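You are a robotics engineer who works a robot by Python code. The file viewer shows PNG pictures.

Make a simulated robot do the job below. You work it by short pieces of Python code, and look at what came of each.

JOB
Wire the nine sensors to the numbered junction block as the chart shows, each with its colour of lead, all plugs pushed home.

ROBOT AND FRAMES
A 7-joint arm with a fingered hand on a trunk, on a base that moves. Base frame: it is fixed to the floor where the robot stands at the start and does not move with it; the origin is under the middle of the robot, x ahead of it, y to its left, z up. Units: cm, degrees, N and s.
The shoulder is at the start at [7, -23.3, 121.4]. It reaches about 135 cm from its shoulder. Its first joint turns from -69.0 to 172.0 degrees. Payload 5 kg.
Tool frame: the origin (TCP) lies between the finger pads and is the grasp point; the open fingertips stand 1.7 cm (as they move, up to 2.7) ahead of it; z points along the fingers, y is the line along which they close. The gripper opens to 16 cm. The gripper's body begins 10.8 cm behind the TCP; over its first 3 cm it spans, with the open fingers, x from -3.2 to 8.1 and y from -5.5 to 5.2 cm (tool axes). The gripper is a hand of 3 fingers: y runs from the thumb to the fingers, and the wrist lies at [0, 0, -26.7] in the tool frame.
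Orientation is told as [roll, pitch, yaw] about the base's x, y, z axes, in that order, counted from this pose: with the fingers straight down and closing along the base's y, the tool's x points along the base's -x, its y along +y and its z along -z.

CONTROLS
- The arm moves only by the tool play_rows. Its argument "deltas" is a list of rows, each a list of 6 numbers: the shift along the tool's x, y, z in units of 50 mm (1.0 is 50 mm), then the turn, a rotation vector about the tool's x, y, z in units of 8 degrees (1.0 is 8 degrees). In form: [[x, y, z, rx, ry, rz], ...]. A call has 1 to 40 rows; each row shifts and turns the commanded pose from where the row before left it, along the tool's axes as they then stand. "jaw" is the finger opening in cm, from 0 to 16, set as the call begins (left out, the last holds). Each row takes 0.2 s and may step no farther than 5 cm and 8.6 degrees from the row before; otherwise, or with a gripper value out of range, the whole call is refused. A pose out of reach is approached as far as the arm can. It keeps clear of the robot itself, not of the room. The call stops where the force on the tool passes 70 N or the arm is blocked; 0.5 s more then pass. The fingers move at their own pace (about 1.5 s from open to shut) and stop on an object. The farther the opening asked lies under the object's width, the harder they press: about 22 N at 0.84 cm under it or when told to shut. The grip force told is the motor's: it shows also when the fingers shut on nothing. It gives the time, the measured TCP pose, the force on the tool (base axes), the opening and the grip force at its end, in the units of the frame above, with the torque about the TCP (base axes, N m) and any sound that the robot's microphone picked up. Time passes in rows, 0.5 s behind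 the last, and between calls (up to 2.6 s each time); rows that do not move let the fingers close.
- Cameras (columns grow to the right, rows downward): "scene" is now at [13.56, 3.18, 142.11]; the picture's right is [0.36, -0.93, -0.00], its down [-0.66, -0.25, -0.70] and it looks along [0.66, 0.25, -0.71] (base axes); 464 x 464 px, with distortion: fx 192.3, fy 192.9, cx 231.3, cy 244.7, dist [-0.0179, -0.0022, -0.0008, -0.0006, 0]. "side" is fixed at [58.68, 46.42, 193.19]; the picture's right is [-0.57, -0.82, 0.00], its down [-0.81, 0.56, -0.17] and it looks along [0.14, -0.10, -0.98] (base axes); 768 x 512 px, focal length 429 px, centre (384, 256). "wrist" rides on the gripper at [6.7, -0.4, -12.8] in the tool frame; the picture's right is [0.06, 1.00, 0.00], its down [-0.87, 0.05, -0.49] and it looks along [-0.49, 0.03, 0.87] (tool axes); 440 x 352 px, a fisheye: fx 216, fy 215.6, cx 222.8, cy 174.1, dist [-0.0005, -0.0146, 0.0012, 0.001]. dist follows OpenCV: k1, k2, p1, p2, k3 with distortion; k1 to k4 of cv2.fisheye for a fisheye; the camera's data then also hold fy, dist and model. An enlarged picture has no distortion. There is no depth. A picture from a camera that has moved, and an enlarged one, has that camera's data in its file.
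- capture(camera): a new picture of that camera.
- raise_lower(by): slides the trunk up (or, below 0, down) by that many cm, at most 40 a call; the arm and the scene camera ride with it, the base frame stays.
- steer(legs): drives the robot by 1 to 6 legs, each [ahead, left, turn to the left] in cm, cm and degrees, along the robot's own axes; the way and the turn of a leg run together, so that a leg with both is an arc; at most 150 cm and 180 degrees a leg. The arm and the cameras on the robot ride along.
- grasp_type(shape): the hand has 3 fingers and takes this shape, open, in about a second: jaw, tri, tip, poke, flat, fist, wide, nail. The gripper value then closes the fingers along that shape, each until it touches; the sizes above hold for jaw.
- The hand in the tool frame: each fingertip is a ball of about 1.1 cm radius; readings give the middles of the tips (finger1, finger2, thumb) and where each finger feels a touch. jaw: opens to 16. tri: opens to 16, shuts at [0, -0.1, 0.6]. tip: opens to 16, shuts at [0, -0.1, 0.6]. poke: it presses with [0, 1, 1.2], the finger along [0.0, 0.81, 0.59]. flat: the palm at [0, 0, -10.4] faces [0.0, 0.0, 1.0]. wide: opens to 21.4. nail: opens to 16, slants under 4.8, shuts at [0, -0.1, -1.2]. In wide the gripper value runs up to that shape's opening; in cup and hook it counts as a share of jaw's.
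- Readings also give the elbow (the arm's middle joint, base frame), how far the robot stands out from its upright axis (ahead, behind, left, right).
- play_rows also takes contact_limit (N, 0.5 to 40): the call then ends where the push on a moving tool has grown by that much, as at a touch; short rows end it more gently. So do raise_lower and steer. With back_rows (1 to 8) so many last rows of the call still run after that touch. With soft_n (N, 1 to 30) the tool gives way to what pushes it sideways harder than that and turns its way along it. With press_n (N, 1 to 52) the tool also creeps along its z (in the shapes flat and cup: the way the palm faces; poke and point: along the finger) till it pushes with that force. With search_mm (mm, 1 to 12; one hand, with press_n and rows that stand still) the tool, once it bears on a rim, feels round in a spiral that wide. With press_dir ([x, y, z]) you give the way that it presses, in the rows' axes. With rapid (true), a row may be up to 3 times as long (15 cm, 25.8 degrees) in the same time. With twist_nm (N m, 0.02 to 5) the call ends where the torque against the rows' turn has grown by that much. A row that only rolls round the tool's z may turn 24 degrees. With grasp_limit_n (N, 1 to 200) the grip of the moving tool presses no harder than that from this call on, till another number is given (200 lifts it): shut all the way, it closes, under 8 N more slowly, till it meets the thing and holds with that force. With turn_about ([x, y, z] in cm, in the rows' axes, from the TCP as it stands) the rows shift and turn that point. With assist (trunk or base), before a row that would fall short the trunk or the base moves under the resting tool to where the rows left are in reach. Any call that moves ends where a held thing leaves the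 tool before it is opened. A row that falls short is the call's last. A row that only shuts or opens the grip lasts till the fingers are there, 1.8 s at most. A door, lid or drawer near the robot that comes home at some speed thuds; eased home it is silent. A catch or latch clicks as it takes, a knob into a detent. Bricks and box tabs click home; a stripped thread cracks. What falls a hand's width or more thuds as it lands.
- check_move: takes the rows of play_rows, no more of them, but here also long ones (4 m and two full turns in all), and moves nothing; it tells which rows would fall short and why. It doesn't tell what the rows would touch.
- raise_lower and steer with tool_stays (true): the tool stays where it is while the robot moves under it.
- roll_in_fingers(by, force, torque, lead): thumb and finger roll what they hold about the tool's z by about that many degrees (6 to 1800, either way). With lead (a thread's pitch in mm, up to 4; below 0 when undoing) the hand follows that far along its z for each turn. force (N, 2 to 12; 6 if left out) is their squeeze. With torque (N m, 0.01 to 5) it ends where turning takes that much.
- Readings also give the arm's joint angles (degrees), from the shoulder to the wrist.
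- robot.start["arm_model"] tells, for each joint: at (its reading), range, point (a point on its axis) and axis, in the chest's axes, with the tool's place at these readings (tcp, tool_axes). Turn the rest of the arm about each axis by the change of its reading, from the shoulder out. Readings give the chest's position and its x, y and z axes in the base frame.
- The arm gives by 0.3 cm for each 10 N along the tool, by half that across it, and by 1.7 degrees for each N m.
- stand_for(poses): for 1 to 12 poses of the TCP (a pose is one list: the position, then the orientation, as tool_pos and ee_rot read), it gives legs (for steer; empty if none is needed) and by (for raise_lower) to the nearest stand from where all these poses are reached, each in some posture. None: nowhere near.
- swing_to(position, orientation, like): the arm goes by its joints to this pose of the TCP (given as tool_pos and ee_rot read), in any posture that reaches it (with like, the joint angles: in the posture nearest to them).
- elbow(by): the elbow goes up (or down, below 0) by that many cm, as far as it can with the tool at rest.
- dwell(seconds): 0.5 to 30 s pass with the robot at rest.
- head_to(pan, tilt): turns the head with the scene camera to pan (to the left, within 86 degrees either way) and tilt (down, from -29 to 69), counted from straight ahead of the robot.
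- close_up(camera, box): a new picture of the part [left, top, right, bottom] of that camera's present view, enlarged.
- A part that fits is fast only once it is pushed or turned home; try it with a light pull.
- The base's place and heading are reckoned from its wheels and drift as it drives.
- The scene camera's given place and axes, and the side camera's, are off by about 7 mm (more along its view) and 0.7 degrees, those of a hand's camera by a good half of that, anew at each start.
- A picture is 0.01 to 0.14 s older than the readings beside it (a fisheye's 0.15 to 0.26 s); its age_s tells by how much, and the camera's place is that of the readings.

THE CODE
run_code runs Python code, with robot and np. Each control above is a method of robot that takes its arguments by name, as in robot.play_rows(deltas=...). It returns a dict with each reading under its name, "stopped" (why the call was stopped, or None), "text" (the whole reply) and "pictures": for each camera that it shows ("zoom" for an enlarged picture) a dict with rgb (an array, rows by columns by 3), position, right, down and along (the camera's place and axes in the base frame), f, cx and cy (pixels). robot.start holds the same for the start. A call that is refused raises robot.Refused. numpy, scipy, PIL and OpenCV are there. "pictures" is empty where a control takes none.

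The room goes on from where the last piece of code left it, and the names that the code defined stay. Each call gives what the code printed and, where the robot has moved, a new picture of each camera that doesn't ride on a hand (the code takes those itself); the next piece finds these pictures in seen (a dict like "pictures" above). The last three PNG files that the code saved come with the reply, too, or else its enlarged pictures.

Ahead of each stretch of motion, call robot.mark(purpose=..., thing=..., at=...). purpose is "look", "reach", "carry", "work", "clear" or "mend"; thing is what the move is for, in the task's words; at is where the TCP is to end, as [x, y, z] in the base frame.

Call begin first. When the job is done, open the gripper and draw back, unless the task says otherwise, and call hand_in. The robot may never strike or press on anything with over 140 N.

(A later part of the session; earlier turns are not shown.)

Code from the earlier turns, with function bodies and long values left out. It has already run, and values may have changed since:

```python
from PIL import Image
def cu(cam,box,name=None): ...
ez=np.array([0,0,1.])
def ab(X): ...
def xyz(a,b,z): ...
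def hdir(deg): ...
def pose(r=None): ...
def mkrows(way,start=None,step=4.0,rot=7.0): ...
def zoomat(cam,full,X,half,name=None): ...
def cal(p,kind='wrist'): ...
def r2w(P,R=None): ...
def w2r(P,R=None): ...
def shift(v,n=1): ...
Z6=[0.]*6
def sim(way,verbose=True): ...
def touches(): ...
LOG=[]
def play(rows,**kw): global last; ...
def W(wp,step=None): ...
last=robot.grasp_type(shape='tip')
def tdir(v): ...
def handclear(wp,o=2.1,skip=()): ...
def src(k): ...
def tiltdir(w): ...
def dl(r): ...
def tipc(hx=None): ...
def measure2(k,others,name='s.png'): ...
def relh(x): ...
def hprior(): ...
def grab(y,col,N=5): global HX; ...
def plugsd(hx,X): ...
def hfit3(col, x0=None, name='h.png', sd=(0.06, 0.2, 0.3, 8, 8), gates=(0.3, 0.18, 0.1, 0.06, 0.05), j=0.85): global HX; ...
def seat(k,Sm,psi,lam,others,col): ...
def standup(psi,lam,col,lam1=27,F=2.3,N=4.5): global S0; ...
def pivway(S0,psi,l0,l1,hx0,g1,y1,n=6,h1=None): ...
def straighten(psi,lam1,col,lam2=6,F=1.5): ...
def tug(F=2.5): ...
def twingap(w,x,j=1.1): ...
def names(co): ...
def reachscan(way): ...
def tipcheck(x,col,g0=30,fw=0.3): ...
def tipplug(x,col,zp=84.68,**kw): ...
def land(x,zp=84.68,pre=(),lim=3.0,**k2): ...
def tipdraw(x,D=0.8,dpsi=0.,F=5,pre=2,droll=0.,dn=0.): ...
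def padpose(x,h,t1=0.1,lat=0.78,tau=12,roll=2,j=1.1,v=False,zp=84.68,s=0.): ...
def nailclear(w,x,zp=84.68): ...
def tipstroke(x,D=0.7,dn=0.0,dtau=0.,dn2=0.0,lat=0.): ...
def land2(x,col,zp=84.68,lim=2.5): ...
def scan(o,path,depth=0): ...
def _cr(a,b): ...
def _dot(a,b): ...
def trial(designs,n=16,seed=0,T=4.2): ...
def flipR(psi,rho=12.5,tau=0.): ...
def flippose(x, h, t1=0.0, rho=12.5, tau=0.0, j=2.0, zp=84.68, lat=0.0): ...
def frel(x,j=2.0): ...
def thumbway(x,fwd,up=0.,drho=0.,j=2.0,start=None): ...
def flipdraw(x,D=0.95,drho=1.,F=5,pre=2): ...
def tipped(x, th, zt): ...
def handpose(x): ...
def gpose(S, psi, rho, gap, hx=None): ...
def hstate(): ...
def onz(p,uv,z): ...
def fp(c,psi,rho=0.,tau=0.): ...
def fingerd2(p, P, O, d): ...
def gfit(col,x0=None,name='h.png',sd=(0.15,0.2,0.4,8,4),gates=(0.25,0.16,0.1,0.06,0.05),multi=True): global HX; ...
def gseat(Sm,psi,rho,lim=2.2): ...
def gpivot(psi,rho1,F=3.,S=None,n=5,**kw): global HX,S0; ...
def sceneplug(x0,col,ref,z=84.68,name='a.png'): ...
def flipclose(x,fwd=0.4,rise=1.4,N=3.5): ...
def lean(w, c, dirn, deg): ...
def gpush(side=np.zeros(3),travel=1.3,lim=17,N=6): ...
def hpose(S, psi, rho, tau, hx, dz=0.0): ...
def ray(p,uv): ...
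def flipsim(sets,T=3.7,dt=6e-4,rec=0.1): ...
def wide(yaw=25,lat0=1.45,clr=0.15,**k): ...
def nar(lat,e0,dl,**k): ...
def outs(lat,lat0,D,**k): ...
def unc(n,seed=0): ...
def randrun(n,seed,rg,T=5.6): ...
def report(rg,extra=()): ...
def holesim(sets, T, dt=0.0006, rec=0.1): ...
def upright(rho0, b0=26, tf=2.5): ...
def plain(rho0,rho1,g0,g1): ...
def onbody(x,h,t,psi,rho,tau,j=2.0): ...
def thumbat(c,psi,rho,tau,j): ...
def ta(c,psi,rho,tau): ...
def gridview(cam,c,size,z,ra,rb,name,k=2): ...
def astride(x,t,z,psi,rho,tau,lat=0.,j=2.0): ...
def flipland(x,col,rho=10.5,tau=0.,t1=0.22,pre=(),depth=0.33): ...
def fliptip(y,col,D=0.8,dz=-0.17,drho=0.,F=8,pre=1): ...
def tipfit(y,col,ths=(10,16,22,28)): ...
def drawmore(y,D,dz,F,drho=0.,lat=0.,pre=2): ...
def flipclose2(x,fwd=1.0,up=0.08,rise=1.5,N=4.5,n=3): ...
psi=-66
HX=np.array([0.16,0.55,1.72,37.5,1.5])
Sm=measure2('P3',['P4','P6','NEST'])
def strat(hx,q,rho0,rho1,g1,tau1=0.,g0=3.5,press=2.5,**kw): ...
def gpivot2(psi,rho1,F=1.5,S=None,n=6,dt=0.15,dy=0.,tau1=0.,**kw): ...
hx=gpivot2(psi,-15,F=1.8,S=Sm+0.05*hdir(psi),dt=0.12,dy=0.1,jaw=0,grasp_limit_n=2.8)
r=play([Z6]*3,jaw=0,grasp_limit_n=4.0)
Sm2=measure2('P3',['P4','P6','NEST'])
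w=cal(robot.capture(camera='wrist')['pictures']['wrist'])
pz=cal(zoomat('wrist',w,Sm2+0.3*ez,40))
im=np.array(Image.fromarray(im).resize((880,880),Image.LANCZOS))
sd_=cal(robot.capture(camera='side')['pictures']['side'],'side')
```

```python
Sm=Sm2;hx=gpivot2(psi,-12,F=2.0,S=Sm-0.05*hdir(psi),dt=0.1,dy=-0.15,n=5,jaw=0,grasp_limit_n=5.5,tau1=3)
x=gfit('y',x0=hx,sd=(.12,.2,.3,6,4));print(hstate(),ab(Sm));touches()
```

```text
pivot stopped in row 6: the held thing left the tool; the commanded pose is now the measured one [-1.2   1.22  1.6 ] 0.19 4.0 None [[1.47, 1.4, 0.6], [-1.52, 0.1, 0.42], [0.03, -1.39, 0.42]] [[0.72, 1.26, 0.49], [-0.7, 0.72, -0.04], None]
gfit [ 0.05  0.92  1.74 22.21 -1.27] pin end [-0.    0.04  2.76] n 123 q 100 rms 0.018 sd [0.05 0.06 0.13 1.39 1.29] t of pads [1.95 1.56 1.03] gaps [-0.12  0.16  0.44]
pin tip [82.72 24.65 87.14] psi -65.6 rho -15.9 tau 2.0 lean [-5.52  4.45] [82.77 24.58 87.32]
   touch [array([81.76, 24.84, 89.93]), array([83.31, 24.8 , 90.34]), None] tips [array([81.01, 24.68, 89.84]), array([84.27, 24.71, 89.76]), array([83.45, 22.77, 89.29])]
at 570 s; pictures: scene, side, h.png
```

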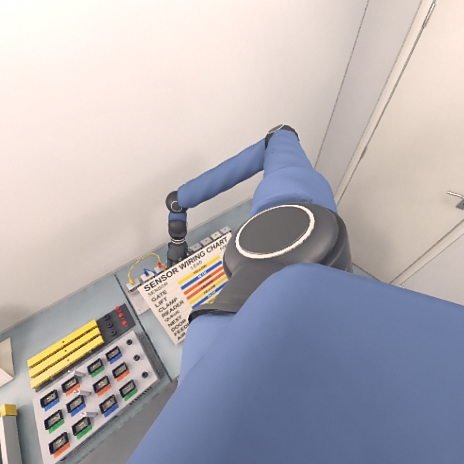

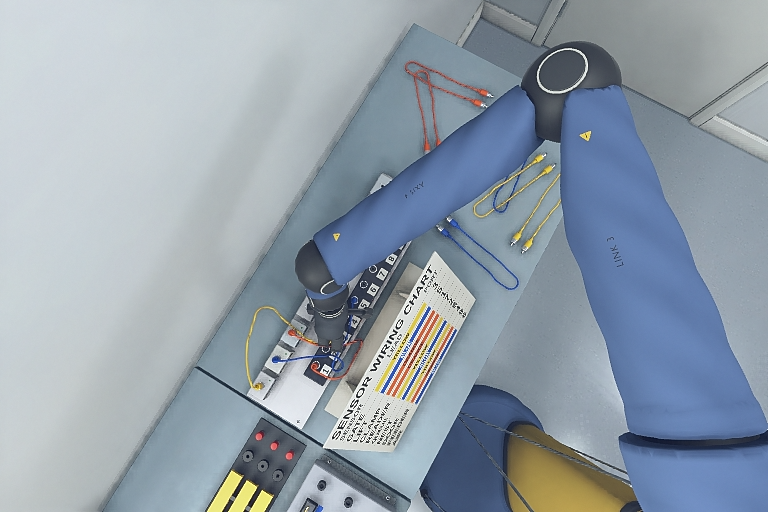

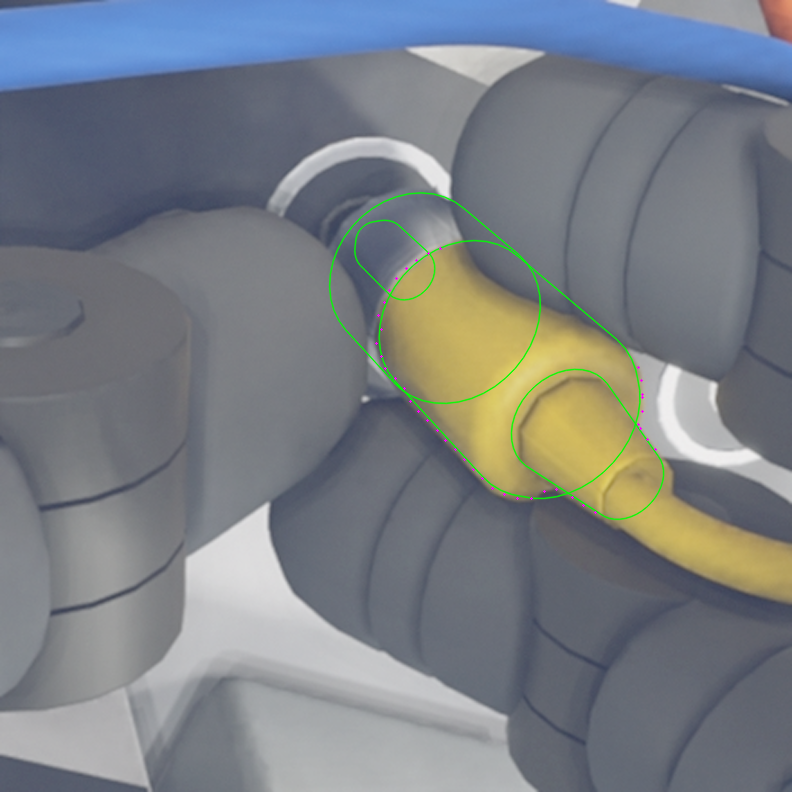

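```python
idx=[i for i,l in enumerate(LOG) if l.get('heard')]
print([(i,LOG[i]['heard']) for i in idx])
for j in idx:
    if 'snap' in str(LOG[j]['heard']):
        for i in range(max(0,j-4),j+2):
            l=LOG[i];print(i,l['time'],ab(r2w(np.array(l['tool_pos']))).round(2),l['ee_rot'],'F',l['ft_force'],'op',l['opening'],'g',l['grip_force'],[t[1] for t in l['fingertips']],l.get('heard'),(l['stopped'] or '')[:25])
        print()
print(LOG[idx[-1]]['text'])
```

```text
[(18, 'snap'), (31, 'snap'), (72, 'snap'), (89, 'snap'), (121, 'snap')]
14 174.0 [95.01 30.67 90.05] [-0.9, -8.4, -130.1] F [2.1, 0.7, 0.1] op 0.23 g 5.1 [0.75, 1.45, -1.36] None 
15 176.3 [92.04 29.63 94.36] [-5.7, -6.2, -130.7] F [-0.4, -0.1, 0.7] op 0.28 g 5.1 [0.69, 1.45, -1.23] None 
16 179.0 [92.33 29.74 93.21] [-5.6, -7.5, -130.6] F [0.2, 0.2, -0.6] op 0.29 g 4.3 [0.69, 1.45, -1.33] None stopped in row 11: the fo
17 180.9 [92.34 29.82 93.06] [-5.5, -7.6, -130.6] F [-0.9, -0.8, 2.1] op 0.19 g 13.8 [0.18, 1.45, -1.07] None stopped in row 7: the for
18 188.2 [92.45 29.93 92.27] [-5.5, -7.6, -130.6] F [1.6, -2.4, 12.1] op 0.13 g 22.0 [0.1, 1.45, -0.99] snap 
19 189.4 [92.25 29.78 92.5 ] [-5.5, -7.5, -130.7] F [0.1, -1.4, 0.0] op 0.07 g 21.9 [0.1, 1.45, -0.99] None 

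27 208.6 [95.2  43.56 89.94] [-0.6, -8.4, -130.4] F [3.0, 1.3, 0.6] op 0.46 g 2.8 [1.0, 0.99, -1.42] None 
28 209.9 [94.9  43.43 89.95] [-0.6, -8.3, -130.4] F [4.0, 2.0, -0.9] op 0.53 g 2.1 [1.12, 1.31, -1.47] None 
29 214.6 [83.41 32.16 91.66] [-3.2, -9.7, 150.3] F [0.2, -0.2, -0.8] op 0.53 g 4.9 [0.84, 1.31, -1.42] None 
30 217.0 [83.34 32.1  90.4 ] [1.6, -9.2, 149.4] F [-0.3, -0.2, 2.4] op 0.53 g 5.3 [0.84, 1.19, -1.44] None stopped in row 9: the for
31 219.1 [83.24 32.36 89.57] [1.6, -9.3, 149.4] F [3.2, -1.5, 16.7] op 0.34 g 21.8 [0.11, 1.28, -1.07] snap 
32 220.1 [83.14 32.2  89.77] [1.7, -8.9, 149.4] F [0.6, -0.1, -7.7] op 0.13 g 21.8 [0.02, 1.23, -1.24] None 

68 299.7 [91.31 36.52 94.18] [-1.3, -37.3, 129.9] F [0.3, 0.7, 0.0] op 0.89 g 5.0 [1.36, 1.49, -1.59] None 
69 302.1 [91.41 36.55 93.12] [-1.3, -37.9, 130.0] F [0.6, -1.5, -0.9] op 0.9 g 4.8 [1.36, 1.49, -1.59] None stopped in row 9: the for
70 304.7 [91.34 35.49 93.13] [-4.6, -30.1, 138.2] F [-0.1, 0.6, 0.8] op 0.88 g 3.7 [1.25, 1.49, -1.59] None 
71 308.1 [91.09 35.55 93.04] [-0.7, -7.5, 137.6] F [0.1, 1.6, 2.2] op 0.75 g 3.0 [1.25, 1.43, -1.38] None 
72 311.3 [91.4  35.62 92.04] [-0.6, -7.9, 137.5] F [-1.2, 1.5, 12.8] op 0.58 g 22.6 [0.08, 1.56, -0.97] snap 
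73 312.2 [91.42 35.56 92.18] [-0.7, -7.7, 137.5] F [-1.2, 3.7, 1.3] op 0.55 g 22.2 [0.08, 1.56, -1.03] None 

85 338.3 [82.79 15.8  91.01] [0.0, -34.4, 133.3] F [0.4, 0.2, -0.7] op 0.78 g 4.4 [1.61, 1.46, -1.51] None 
86 340.6 [82.97 15.83 90.49] [0.3, -33.5, 133.8] F [0.9, -0.5, -0.8] op 0.78 g 5.0 [1.54, 1.46, -1.51] None stopped in row 9: the for
87 342.7 [82.91 15.03 90.56] [-3.8, -28.4, 139.2] F [0.2, 0.7, 0.6] op 0.81 g 3.0 [1.41, 1.36, -1.51] None 
88 344.2 [83.15 15.37 90.52] [-0.2, -7.0, 139.7] F [0.2, 0.8, 1.8] op 0.86 g 3.0 [1.41, 1.36, -1.51] None 
89 346.3 [83.45 15.44 89.46] [-0.1, -7.1, 139.8] F [-1.6, 3.2, 15.6] op 0.55 g 21.7 [0.35, 1.36, -0.95] snap 
90 347.3 [83.24 15.18 89.94] [-0.1, -7.0, 139.8] F [0.3, 3.1, -6.9] op 0.24 g 21.9 [0.22, 1.29, -1.05] None 

117 437.8 [ 93.49  44.61 104.44] [2.9, 10.3, -109.1] F [0.7, -1.0, 0.0] op 0.07 g 4.3 [0.6, 0.69, -1.5] None 
118 439.9 [90.9  43.08 94.86] [10.2, 2.5, -105.2] F [-1.1, 0.7, -0.3] op 0.07 g 3.9 [0.6, 0.69, -1.5] None 
119 442.1 [91.11 43.09 93.43] [10.1, 3.3, -105.1] F [-1.6, 0.2, 0.7] op 0.07 g 4.0 [0.6, 0.69, -1.5] None stopped in row 8: the for
120 443.6 [90.75 43.62 93.46] [13.7, 2.8, -105.1] F [1.3, -0.6, 1.9] op 0.04 g 3.7 [0.6, 0.69, -1.5] None 
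121 445.6 [90.54 43.83 92.66] [13.7, 2.9, -105.0] F [-1.4, -2.1, 9.2] op 0.04 g 6.0 [0.44, 0.61, -1.28] snap 
122 446.5 [90.64 43.61 92.58] [13.5, 2.8, -105.1] F [-1.9, 0.9, -3.7] op 0.0 g 6.1 [0.36, 0.61, -1.42] None 

time: 445.6
tool_pos: [63.95, 76.88, 92.66]
ee_rot: [13.7, 2.9, -105.0]
ft_force: [-1.4, -2.1, 9.2]
torque: [-0.07, -0.02, -0.04]
opening: 0.04
grip_force: 6.0
shape: tip
fingertips: [[1.53, 0.44, 0.54], [-1.48, 0.61, 0.59], [-0.06, -1.28, 0.37]]
touch: [[0.71, 0.49, 0.41], [-0.65, 0.42, 0.6], [-0.14, -0.41, 0.64]]
joint angles: [86.7, 46.0, -115.7, 109.2, -71.0, -23.7, -138.9]
elbow: [73.36, 44.27, 146.97]
joints allow a turn about the tool's z of: [310.0, -30.0]
trunk travel left (down, up): [-90.0, 4.0]
robot x, y, heading: [-4.75, 42.78, 52.3]
stands out: [75.0, 28.0, 28.0, 71.5]
chest position: [-3.88, 43.19, 150.94]
chest axes: [[0.6097, 0.7926, -0.0035], [-0.7926, 0.6097, 0.0042], [0.0054, 0.0002, 1.0]]
head pan, tilt: [-67.9, 47.9]
heard: snap
at 570 s; pictures: none, as the robot has not moved
```

```python
hx=gpivot2(psi,-9,F=3.2,S=Sm,dt=0.05,dy=0.05,n=5,tau1=0)
x=gfit('y',x0=hx,sd=(.12,.2,.3,6,4));print(hstate(),ab(Sm));touches()
```

```text
pivot None [-2.12  2.31  2.5 ] 0.05 5.6 None [[1.47, 1.4, 0.6], [-1.52, 0.1, 0.42], [0.0, -1.12, 0.25]] [[0.81, 1.15, 0.53], [-0.72, 0.64, -0.19], None]
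gfit [ 0.01  1.06  1.8  15.74  2.65] pin end [0.12 0.41 2.91] n 108 q 91 rms 0.015 sd [0.05 0.04 0.1  1.1  1.36] t of pads [1.83 1.79 1.55] gaps [-0.11  0.2   0.43]
pin tip [82.73 24.62 87.11] psi -66.2 rho -9.5 tau -0.2 lean [0.1  6.84] [82.77 24.58 87.32]
   touch [array([81.97, 24.65, 89.88]), array([83.62, 24.7 , 90.5 ]), None] tips [array([81.26, 24.62, 89.85]), array([84.53, 24.63, 89.81]), array([83.64, 22.89, 89.78])]
at 571 s; pictures: scene, side, h.png
```

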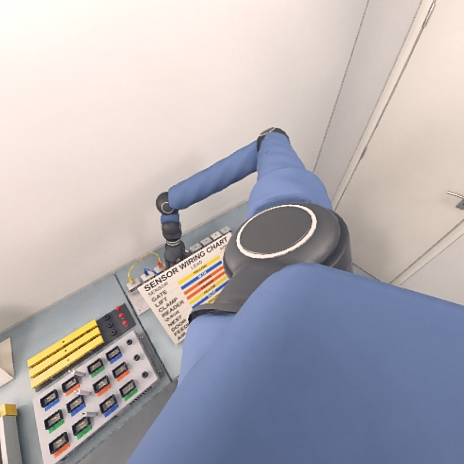

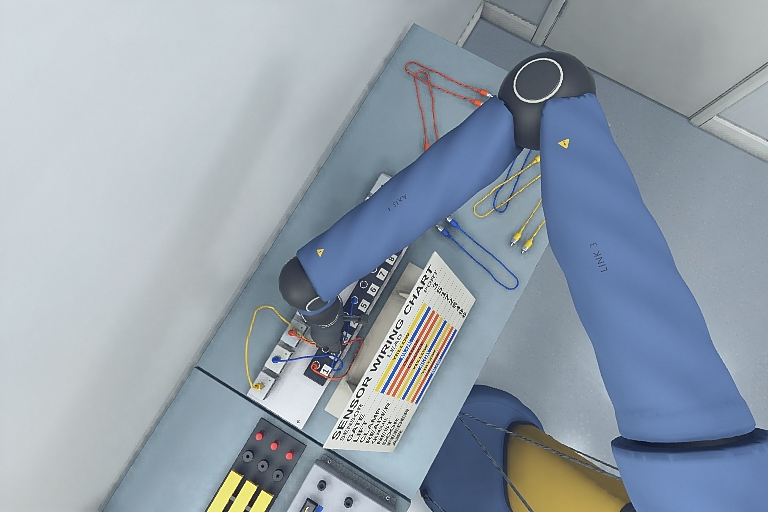

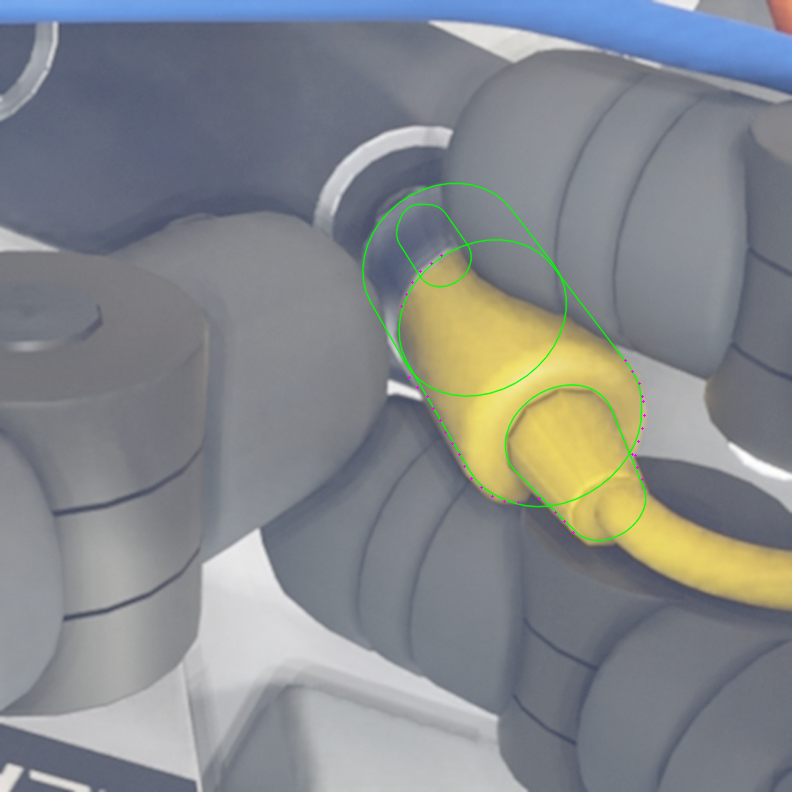

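```python
ok=gpush(0.05*hdir(psi),travel=1.25,lim=15,N=5.5);print(ok);touches()
x=gfit('y',sd=(.12,.2,.4,6,4));print(hstate(),ab(Sm))
```

```text
push: heard None stopped None force [-0.03 -2.19  9.  ] down 0.97 opening 0.07 [[1.48, 1.01, 0.6], [-1.52, 0.1, 0.42], [0.06, -1.06, 0.29]] [[0.85, 1.19, 0.28], [-0.55, 1.8, -1.2], [-0.1, -1.03, 1.39]]
False
   touch [array([82.04, 24.25, 89.15]), array([83.18, 25.15, 90.71]), array([83.73, 22.78, 87.71])] tips [array([81.52, 23.88, 88.81]), array([84.64, 24.24, 88.84]), array([83.66, 22.53, 88.79])]
gfit [ 0.01  0.95  1.62 38.39  5.99] pin end [ 0.24 -0.42  2.33] n 33 q 13 rms 0.064 sd [0.05 0.09 0.12 2.81 2.83] t of pads [1.5  1.39 0.61] gaps [-0.14  0.13  0.01]
pin tip [83.11 23.33 86.58] psi -66.3 rho -9.0 tau 0.0 lean [-5.78 28.01] [82.77 24.58 87.32]
at 573 s; pictures: scene, side, h.png
```

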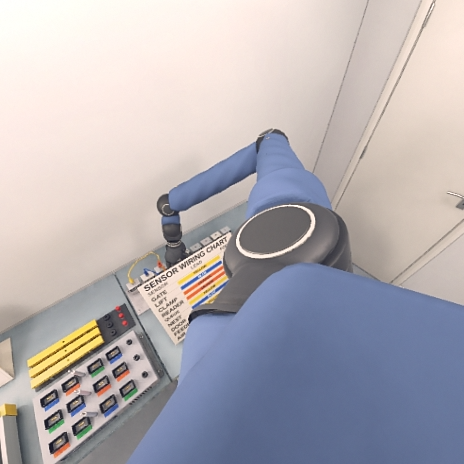

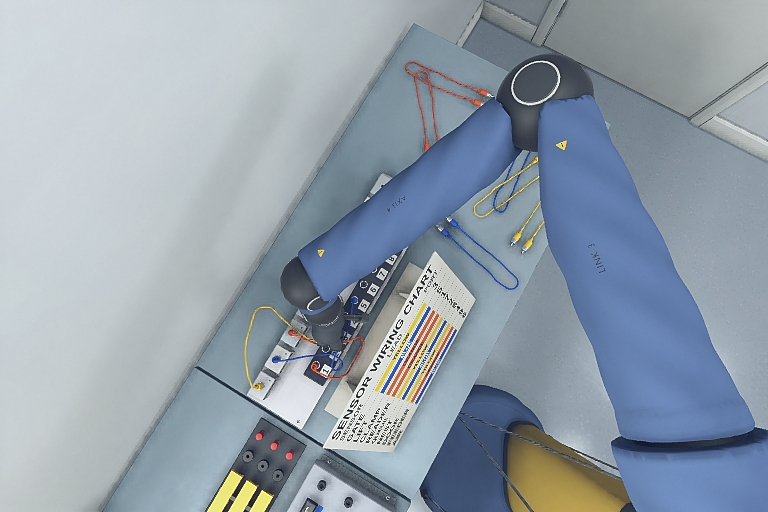

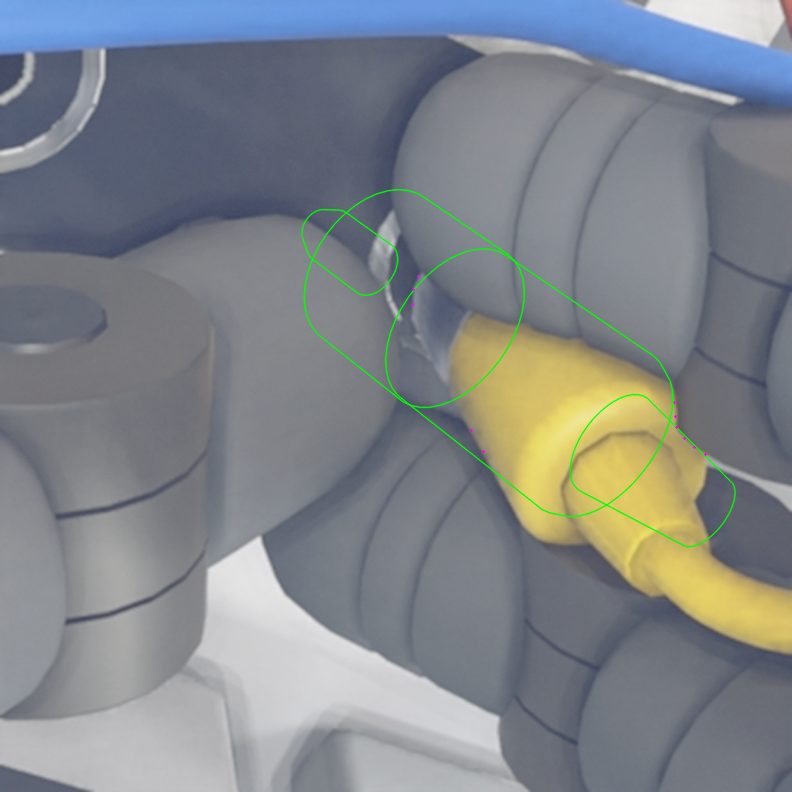

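```python
res=[]
for x0_ in ([0,1.5,1.1,15,0],[0,1.4,1.4,18,3],[0,1.6,0.9,10,3]):
    x=gfit('y',x0=x0_,sd=(.2,.4,.5,8,6));print(hstate(),ab(Sm))
print(last['torque'])
p=robot.capture(camera='wrist')['pictures']['wrist'];Image.fromarray(cu('wrist',[170,110,310,250])['rgb']).resize((880,880),Image.LANCZOS).save('w.png')
Sm3=measure2('P3',['P4','P6','NEST'])
```

```text
gfit [-0.01  0.95  1.63 40.71  7.63] pin end [ 0.29 -0.49  2.27] n 30 q 14 rms 0.072 sd [0.06 0.1  0.13 3.1  3.36] t of pads [1.47 1.42 0.55] gaps [-0.13  0.12 -0.03]
pin tip [83.1  23.24 86.62] psi -66.3 rho -9.0 tau 0.0 lean [-5.04 30.38] [82.77 24.58 87.32]
gfit [ 0.01  1.    1.7  42.02 10.2 ] pin end [ 0.42 -0.51  2.28] n 35 q 13 rms 0.062 sd [0.06 0.09 0.12 2.83 3.04] t of pads [1.44 1.51 0.56] gaps [-0.16  0.16 -0.01]
pin tip [82.99 23.17 86.61] psi -66.3 rho -9.0 tau 0.0 lean [-3.07 32.21] [82.77 24.58 87.32]
gfit [-0.02  0.89  1.56 39.52  5.21] pin end [ 0.17 -0.48  2.26] n 27 q 15 rms 0.027 sd [0.06 0.12 0.16 3.49 3.64] t of pads [1.5  1.33 0.55] gaps [-0.1   0.08 -0.06]
pin tip [83.2  23.29 86.64] psi -66.3 rho -9.0 tau 0.0 lean [-6.9  28.62] [82.77 24.58 87.32]
[-0.05, 0.0, 0.02]
   P3 off [0.27 0.04] q 0.07
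   P4 off [-0.08  0.04] q 0.36
   P6 off [-0.07  0.04] q 0.73
   NEST off [-0.07  0.05] q 0.51
socket shift [-0.2   0.17  0.  ] rot [-0.03  0.09  0.2 ] sd [0.02 0.01 0.05] px 0.3 ['P4', 'P6', 'NEST']
pin end - socket [ 0.53 -1.15 -0.76]
at 573 s; pictures: h.png, w.png, s.png
```

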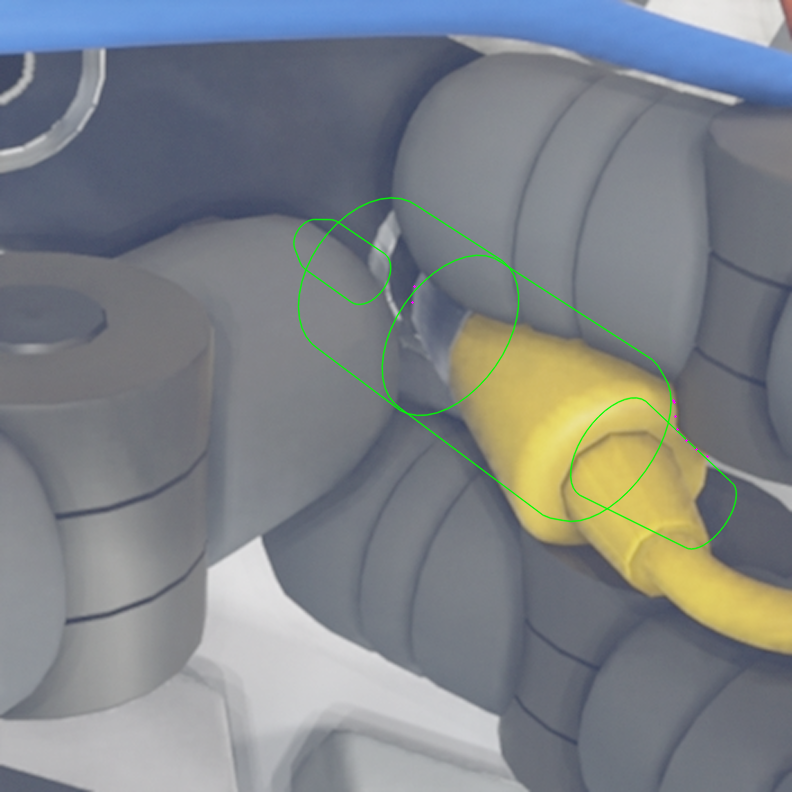

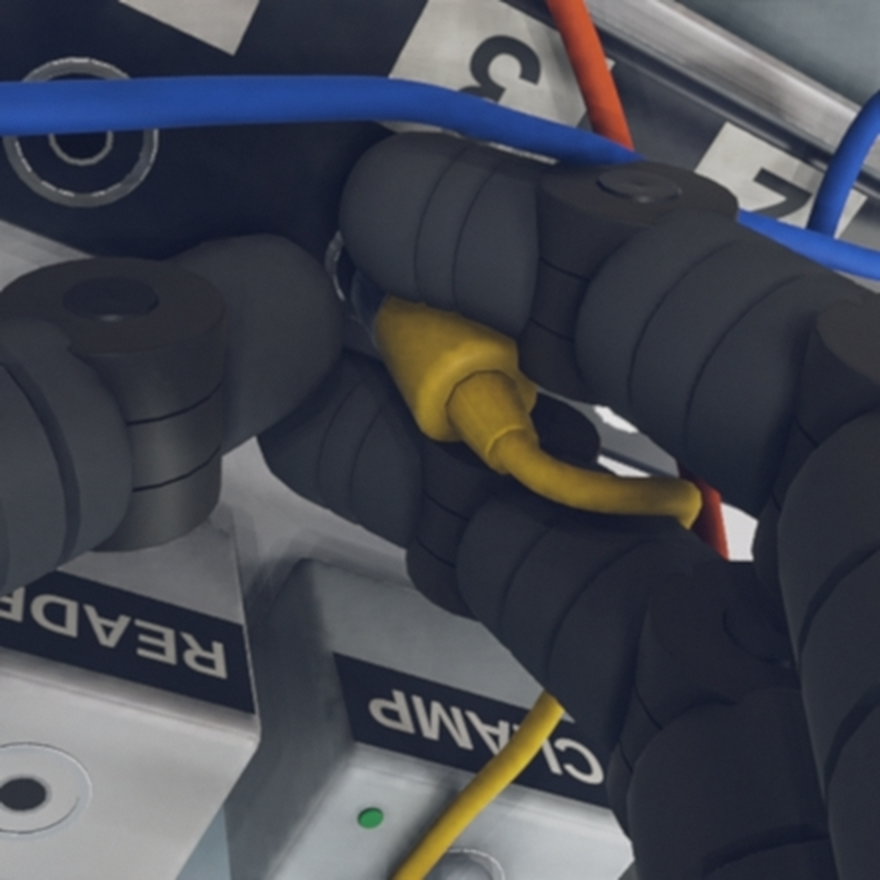

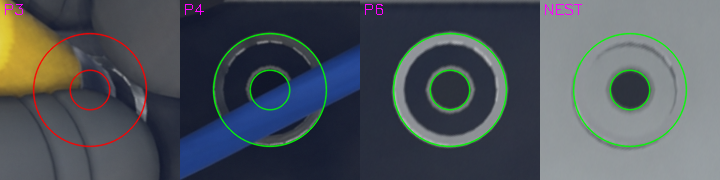

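```python
g_=src('gfit').replace('def gfit(','def gfit0(').replace("return np.array(c)","return np.array(c)*0.0");exec(g_)
for x0_ in ([0,1.5,1.1,15,0],[0,1.5,1.3,18,3],[0,1.6,0.9,10,3]):
    x=gfit0('y',x0=x0_,sd=(.1,.4,.4,8,6));print(hstate(),ab(Sm3))
```

```text
gfit [ 0.06  1.28  1.03 13.04  0.57] pin end [0.07 0.91 2.19] n 102 q 79 rms 0.023 sd [0.07 0.05 0.16 1.31 1.65] t of pads [0.96 0.96 0.81] gaps [-0.16  0.37  0.59]
pin tip [82.75 24.58 86.92] psi -66.3 rho -9.0 tau 0.0 lean [-1.1   3.93] [82.67 24.44 87.39]
gfit [ 0.03  1.29  1.1  13.8   1.52] pin end [0.08 0.89 2.25] n 102 q 79 rms 0.021 sd [0.07 0.05 0.16 1.39 1.81] t of pads [0.99 1.03 0.84] gaps [-0.14  0.35  0.6 ]
pin tip [82.75 24.57 86.86] psi -66.3 rho -9.0 tau 0.0 lean [-0.53  5.  ] [82.67 24.44 87.39]
gfit [ 0.07  1.27  1.   12.9   0.48] pin end [0.09 0.91 2.16] n 101 q 80 rms 0.021 sd [0.07 0.04 0.16 1.3  1.62] t of pads [0.93 0.93 0.78] gaps [-0.18  0.37  0.58]
pin tip [82.73 24.57 86.95] psi -66.3 rho -9.0 tau 0.0 lean [-1.12  3.76] [82.67 24.44 87.39]
at 573 s; pictures: h.png
```

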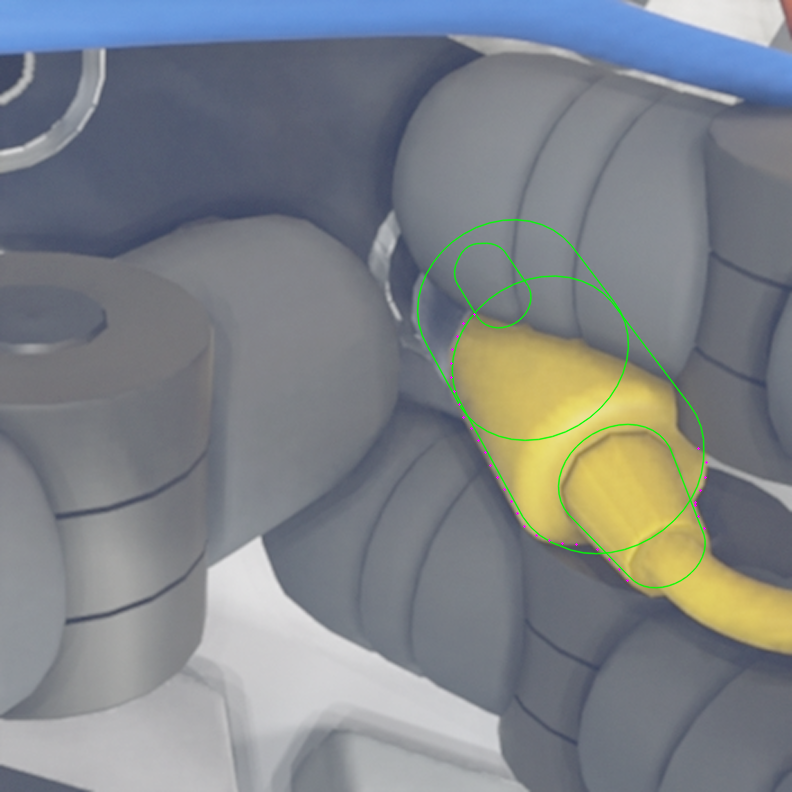

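```python
robot.mark(purpose='mend',thing='yellow lead plug (did not snap; lift it out of port 3)',at=list(np.array(last['tool_pos'])+[0,0,1.0]))
import io,contextlib
def quiet(f,*a,**k):
    with contextlib.redirect_stdout(io.StringIO()): return f(*a,**k)
HX=np.array([0.08,1.28,1.03,13,0.6]);z0=pose()[0][2]
for i in range(3):
    r=play(shift(0.2*ez,1)+[Z6]*3);x=quiet(gfit0,'y',x0=HX,sd=(.02,.2,.3,4,2),multi=False)
    print('up %.2f'%(pose()[0][2]-z0),'F',ab(np.array(r['mean force'])),x,hstate()[:32],r.get('heard'),r['touch'][2])
```

```text
up 0.03 F [-1.54 -1.46  6.07] [ 0.08  1.28  1.   12.79  0.4 ] pin tip [82.72 24.59 86.98] psi  None [-0.23, -1.02, 1.37]
up 0.05 F [-0.41 -0.23  2.87] [ 0.09  1.26  1.03 12.87  0.24] pin tip [82.71 24.59 86.97] psi  None None
up 0.29 F [-1.89 -1.26 -0.73] [ 0.09  1.19  1.18 13.87  0.09] pin tip [82.63 24.67 87.05] psi  None None
at 576 s; pictures: scene, side, h.png
```

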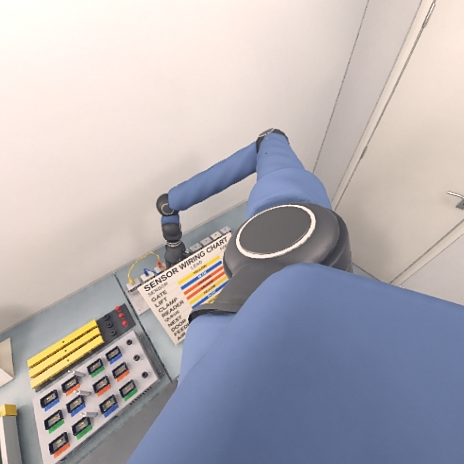

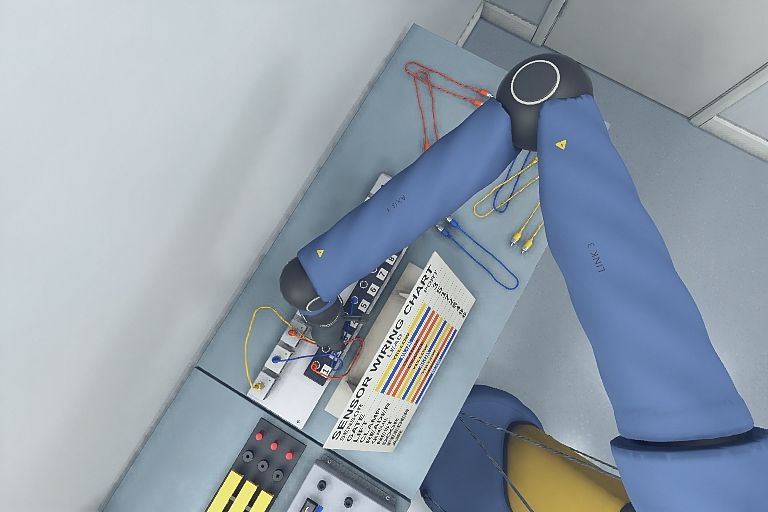

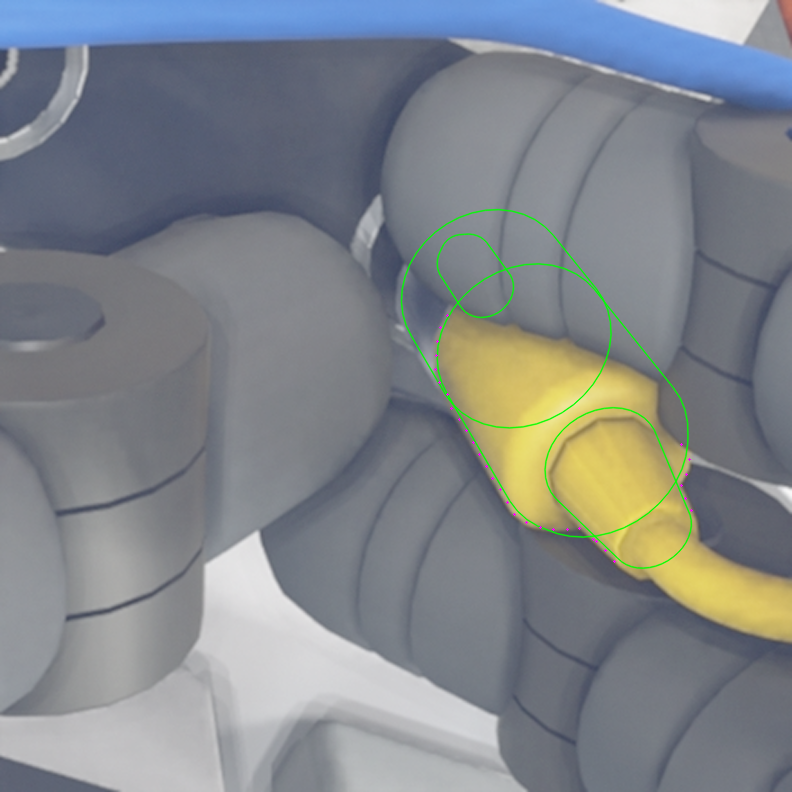

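```python
Sm=Sm3.copy();Sm[:2]=xyz(82.70,24.56,87.39)[:2]
hx1=HX.copy();hx1[3]=-10;hx1[1]+=0.35;wp=gpose(Sm,psi,10,-1.0,hx1);print(handclear(wp,0.2),sim([wp],False))
robot.mark(purpose='work',thing='yellow lead plug into port 3',at=list(w2r(*wp)[0]))
hx=gpivot2(psi,10,F=3.0,S=Sm+0.08*hdir(psi),dt=0.03,dy=0.35,n=8,tau1=0)
x=gfit0('y',x0=hx+[0,0,0,4,0],sd=(.08,.3,.3,8,4));print(hstate(),ab(Sm));touches()
```

```text
sens 3.8 block 0.2 wall 24.5 table 3.6 plug 2.3 P1 (5.510266415198485, 4.588063357374512, 19.063562073222528, 0.01104115814630305)
pivot None [-3.21 -0.49  2.8 ] 0.0 5.3 None [[1.54, 0.77, 0.49], [-1.48, -0.03, 0.44], [0.06, -1.06, 0.29]] [[0.89, 1.5, 0.7], [-0.64, 1.93, -1.36], None]
gfit [0.1  1.77 0.92 0.02 2.12] pin end [0.16 1.77 2.12] n 87 q 70 rms 0.018 sd [0.07 0.02 0.13 0.79 2.17] t of pads [0.98 1.14 1.23] gaps [0.15 0.78 1.07]
pin tip [82.78 24.47 87.07] psi -65.5 rho 9.6 tau 0.2 lean [-2.22  9.51] [82.7  24.56 87.39]
   touch [array([82.12, 24.13, 88.82]), array([83.18, 25.46, 90.78]), None] tips [array([81.81, 23.24, 89.14]), array([84.88, 23.78, 89.34]), array([83.89, 22.24, 89.65])]
at 578 s; pictures: scene, side, h.png
```

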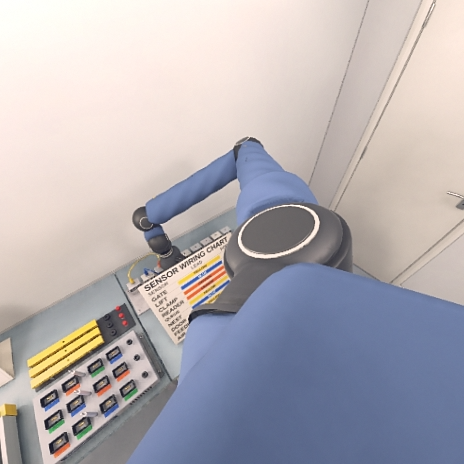

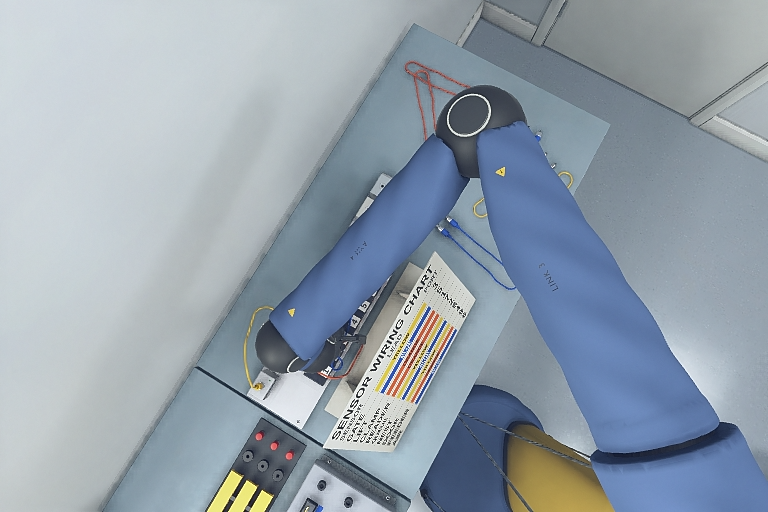

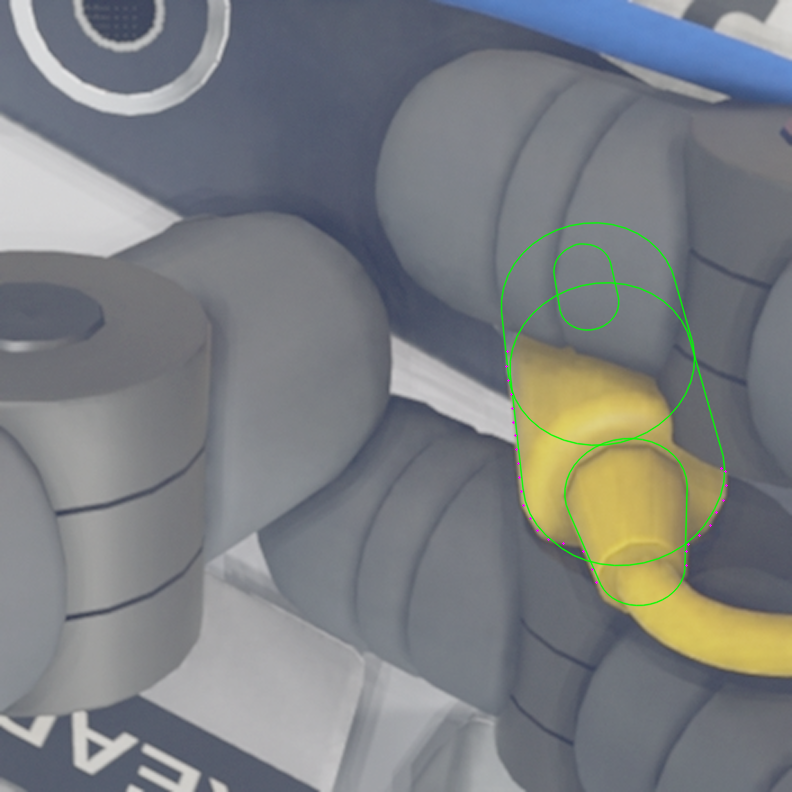

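```python
r=play([Z6]*4,jaw=0,grasp_limit_n=14);print(r['stopped'],ab(np.array(r['mean force'])),r['opening'],r['grip_force'],r['fingertips'],r.get('touch'))
x=gfit0('y',sd=(.08,.3,.3,8,4));print(hstate(),ab(Sm));touches()
```

```text
None [-0.43  0.01  2.05] 0.0 13.5 [[1.49, 0.31, 0.32], [-1.48, -0.03, 0.44], [0.01, -0.94, 0.27]] None
gfit [ 0.14  1.89  0.9  -0.39  0.67] pin end [0.16 1.9  2.1 ] n 69 q 61 rms 0.011 sd [0.07 0.03 0.14 1.11 2.39] t of pads [1.17 1.09 1.25] gaps [0.47 0.9  1.07]
pin tip [82.74 24.53 87.03] psi -65.6 rho 9.9 tau 0.4 lean [-3.66  8.74] [82.7  24.56 87.39]
   touch [] tips [array([82.03, 22.83, 89.34]), array([84.88, 23.73, 89.3 ]), array([83.88, 22.33, 89.62])]
at 579 s; pictures: scene, side, h.png
```

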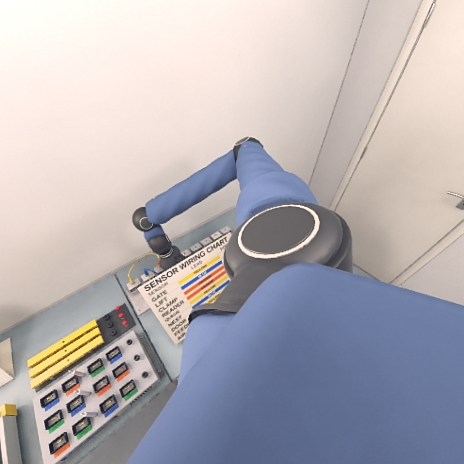

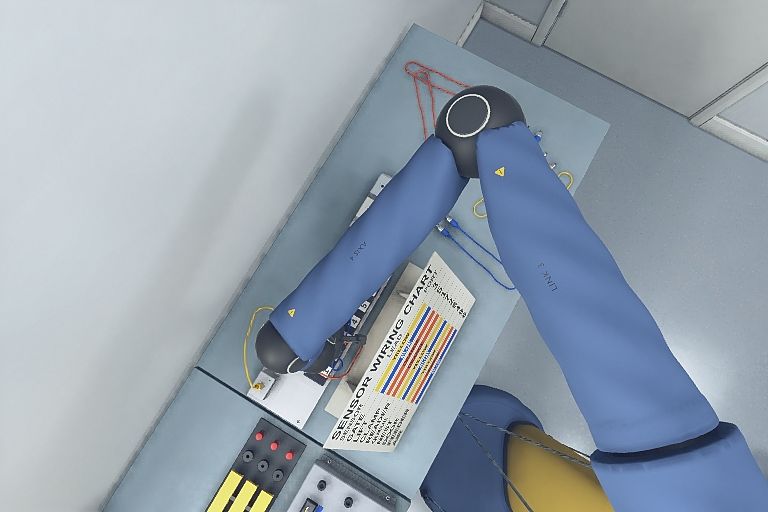

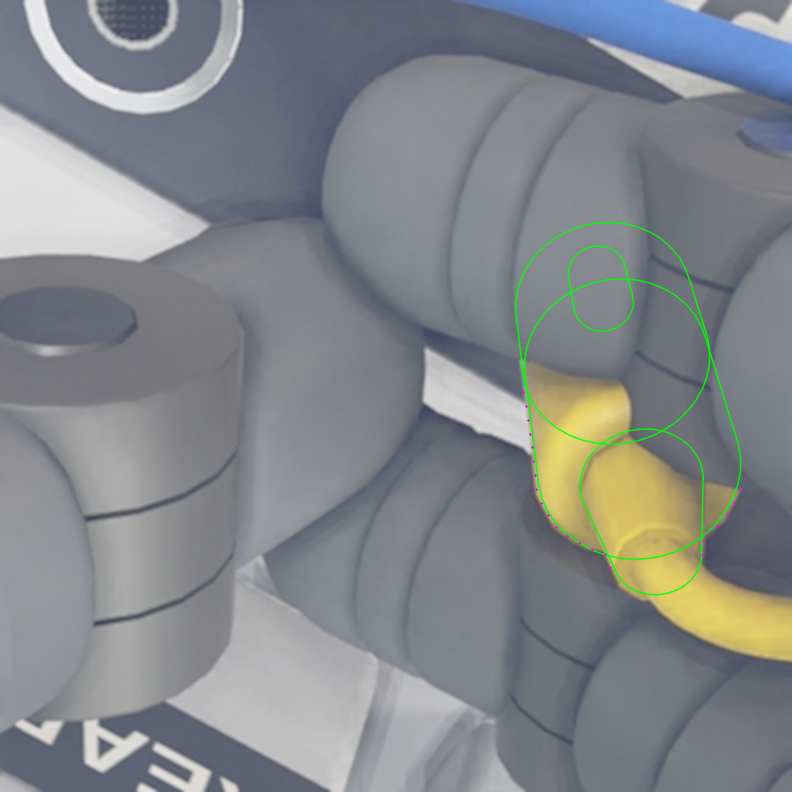

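```python
P,R=r2w(*pose());r=play(mkrows([W((P+0.55*hdir(-68)+0.03*ez,R),0.15)])+[Z6],press_n=3,press_dir=tdir(-ez));print(r['stopped'],ab(np.array(r['ft_force'])),r['fingertips'],r.get('touch'))
x=gfit0('y',x0=HX+[0,0.25,0,-8,0],sd=(.08,.3,.3,8,4));print(hstate(),ab(Sm));touches()
```

```text
None [ 0.01 -0.45  1.  ] [[1.49, 0.31, 0.32], [-1.48, -0.03, 0.44], [0.01, -0.94, 0.27]] [[0.86, 2.28, -1.22], None, None]
gfit [ 0.14  2.25  0.67 -2.57 -0.34] pin end [0.14 2.31 1.87] n 65 q 56 rms 0.011 sd [0.07 0.03 0.15 0.97 2.36] t of pads [1.04 0.92 1.14] gaps [0.74 1.18 1.42]
pin tip [82.69 24.36 86.96] psi -65.5 rho 10.0 tau 0.3 lean [-3.66  6.48] [82.7  24.56 87.39]
   touch [array([81.8 , 24.52, 90.3 ]), None, None] tips [array([82.15, 22.25, 89.12]), array([85.  , 23.16, 89.08]), array([84.01, 21.75, 89.4 ])]
at 580 s; pictures: scene, side, h.png
```

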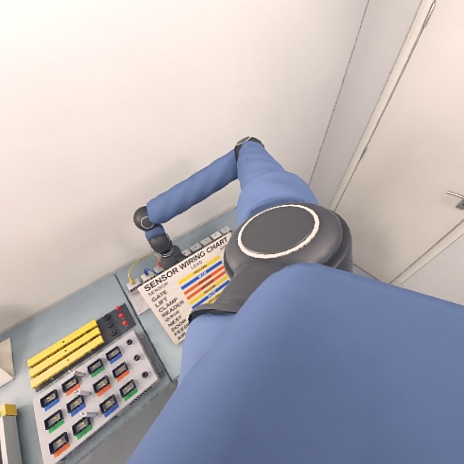

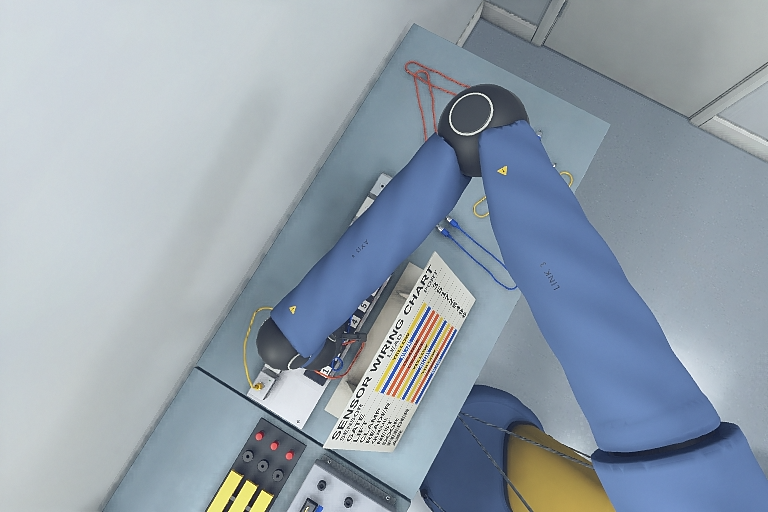

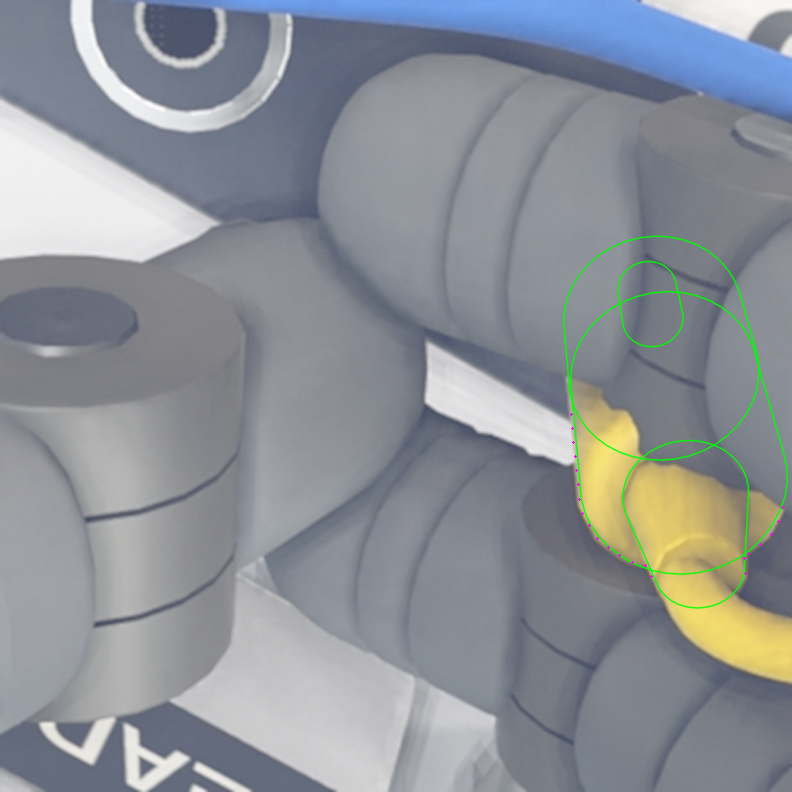

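```python
robot.mark(purpose='mend',thing='yellow lead plug (regrip it where it stands in port 3)',at=list(np.array(last['tool_pos'])+[0,0,2.5]))
def plugw():
    P,R=r2w(*pose());O,d=handpose(HX);return P+R@O,R@d
def tohx(Ow,dw):
    P,R=r2w(*pose());O=R.T@(Ow-P);pd=-R.T@dw;s=(O[2]-0.6)/pd[2];c=O-s*pd;return np.array([c[0],c[1],s,np.degrees(np.arctan2(-pd[1],pd[2])),np.degrees(np.arcsin(pd[0]))])
PW=plugw();P,R=r2w(*pose());r=play(mkrows([W((P+0.6*ez,R),0.2)])+[Z6,Z6]);print(ab(np.array(r['mean force'])),r.get('touch'))
h0=tohx(*PW);print('if it stayed',h0)
x=gfit0('y',x0=h0-[0,0,0.2,0,0],sd=(.05,.3,.4,8,4));print(hstate(),ab(Sm))
```

```text
[ 0.28  0.21 -0.13] [[0.82, 2.28, -1.04], [-0.63, 2.1, -1.11], None]
if it stayed [ 0.17  2.39  1.22 -2.67 -0.36]
gfit [ 0.18  2.32  1.02 -6.77 -1.76] pin end [0.13 2.51 2.21] n 50 q 45 rms 0.010 sd [0.05 0.03 0.15 1.18 2.65] t of pads [1.58 1.41 1.73] gaps [0.74 1.24 1.44]
pin tip [82.69 24.44 87.15] psi -65.6 rho 10.1 tau 0.3 lean [-3.25  2.18] [82.7  24.56 87.39]
at 581 s; pictures: scene, side, h.png
```

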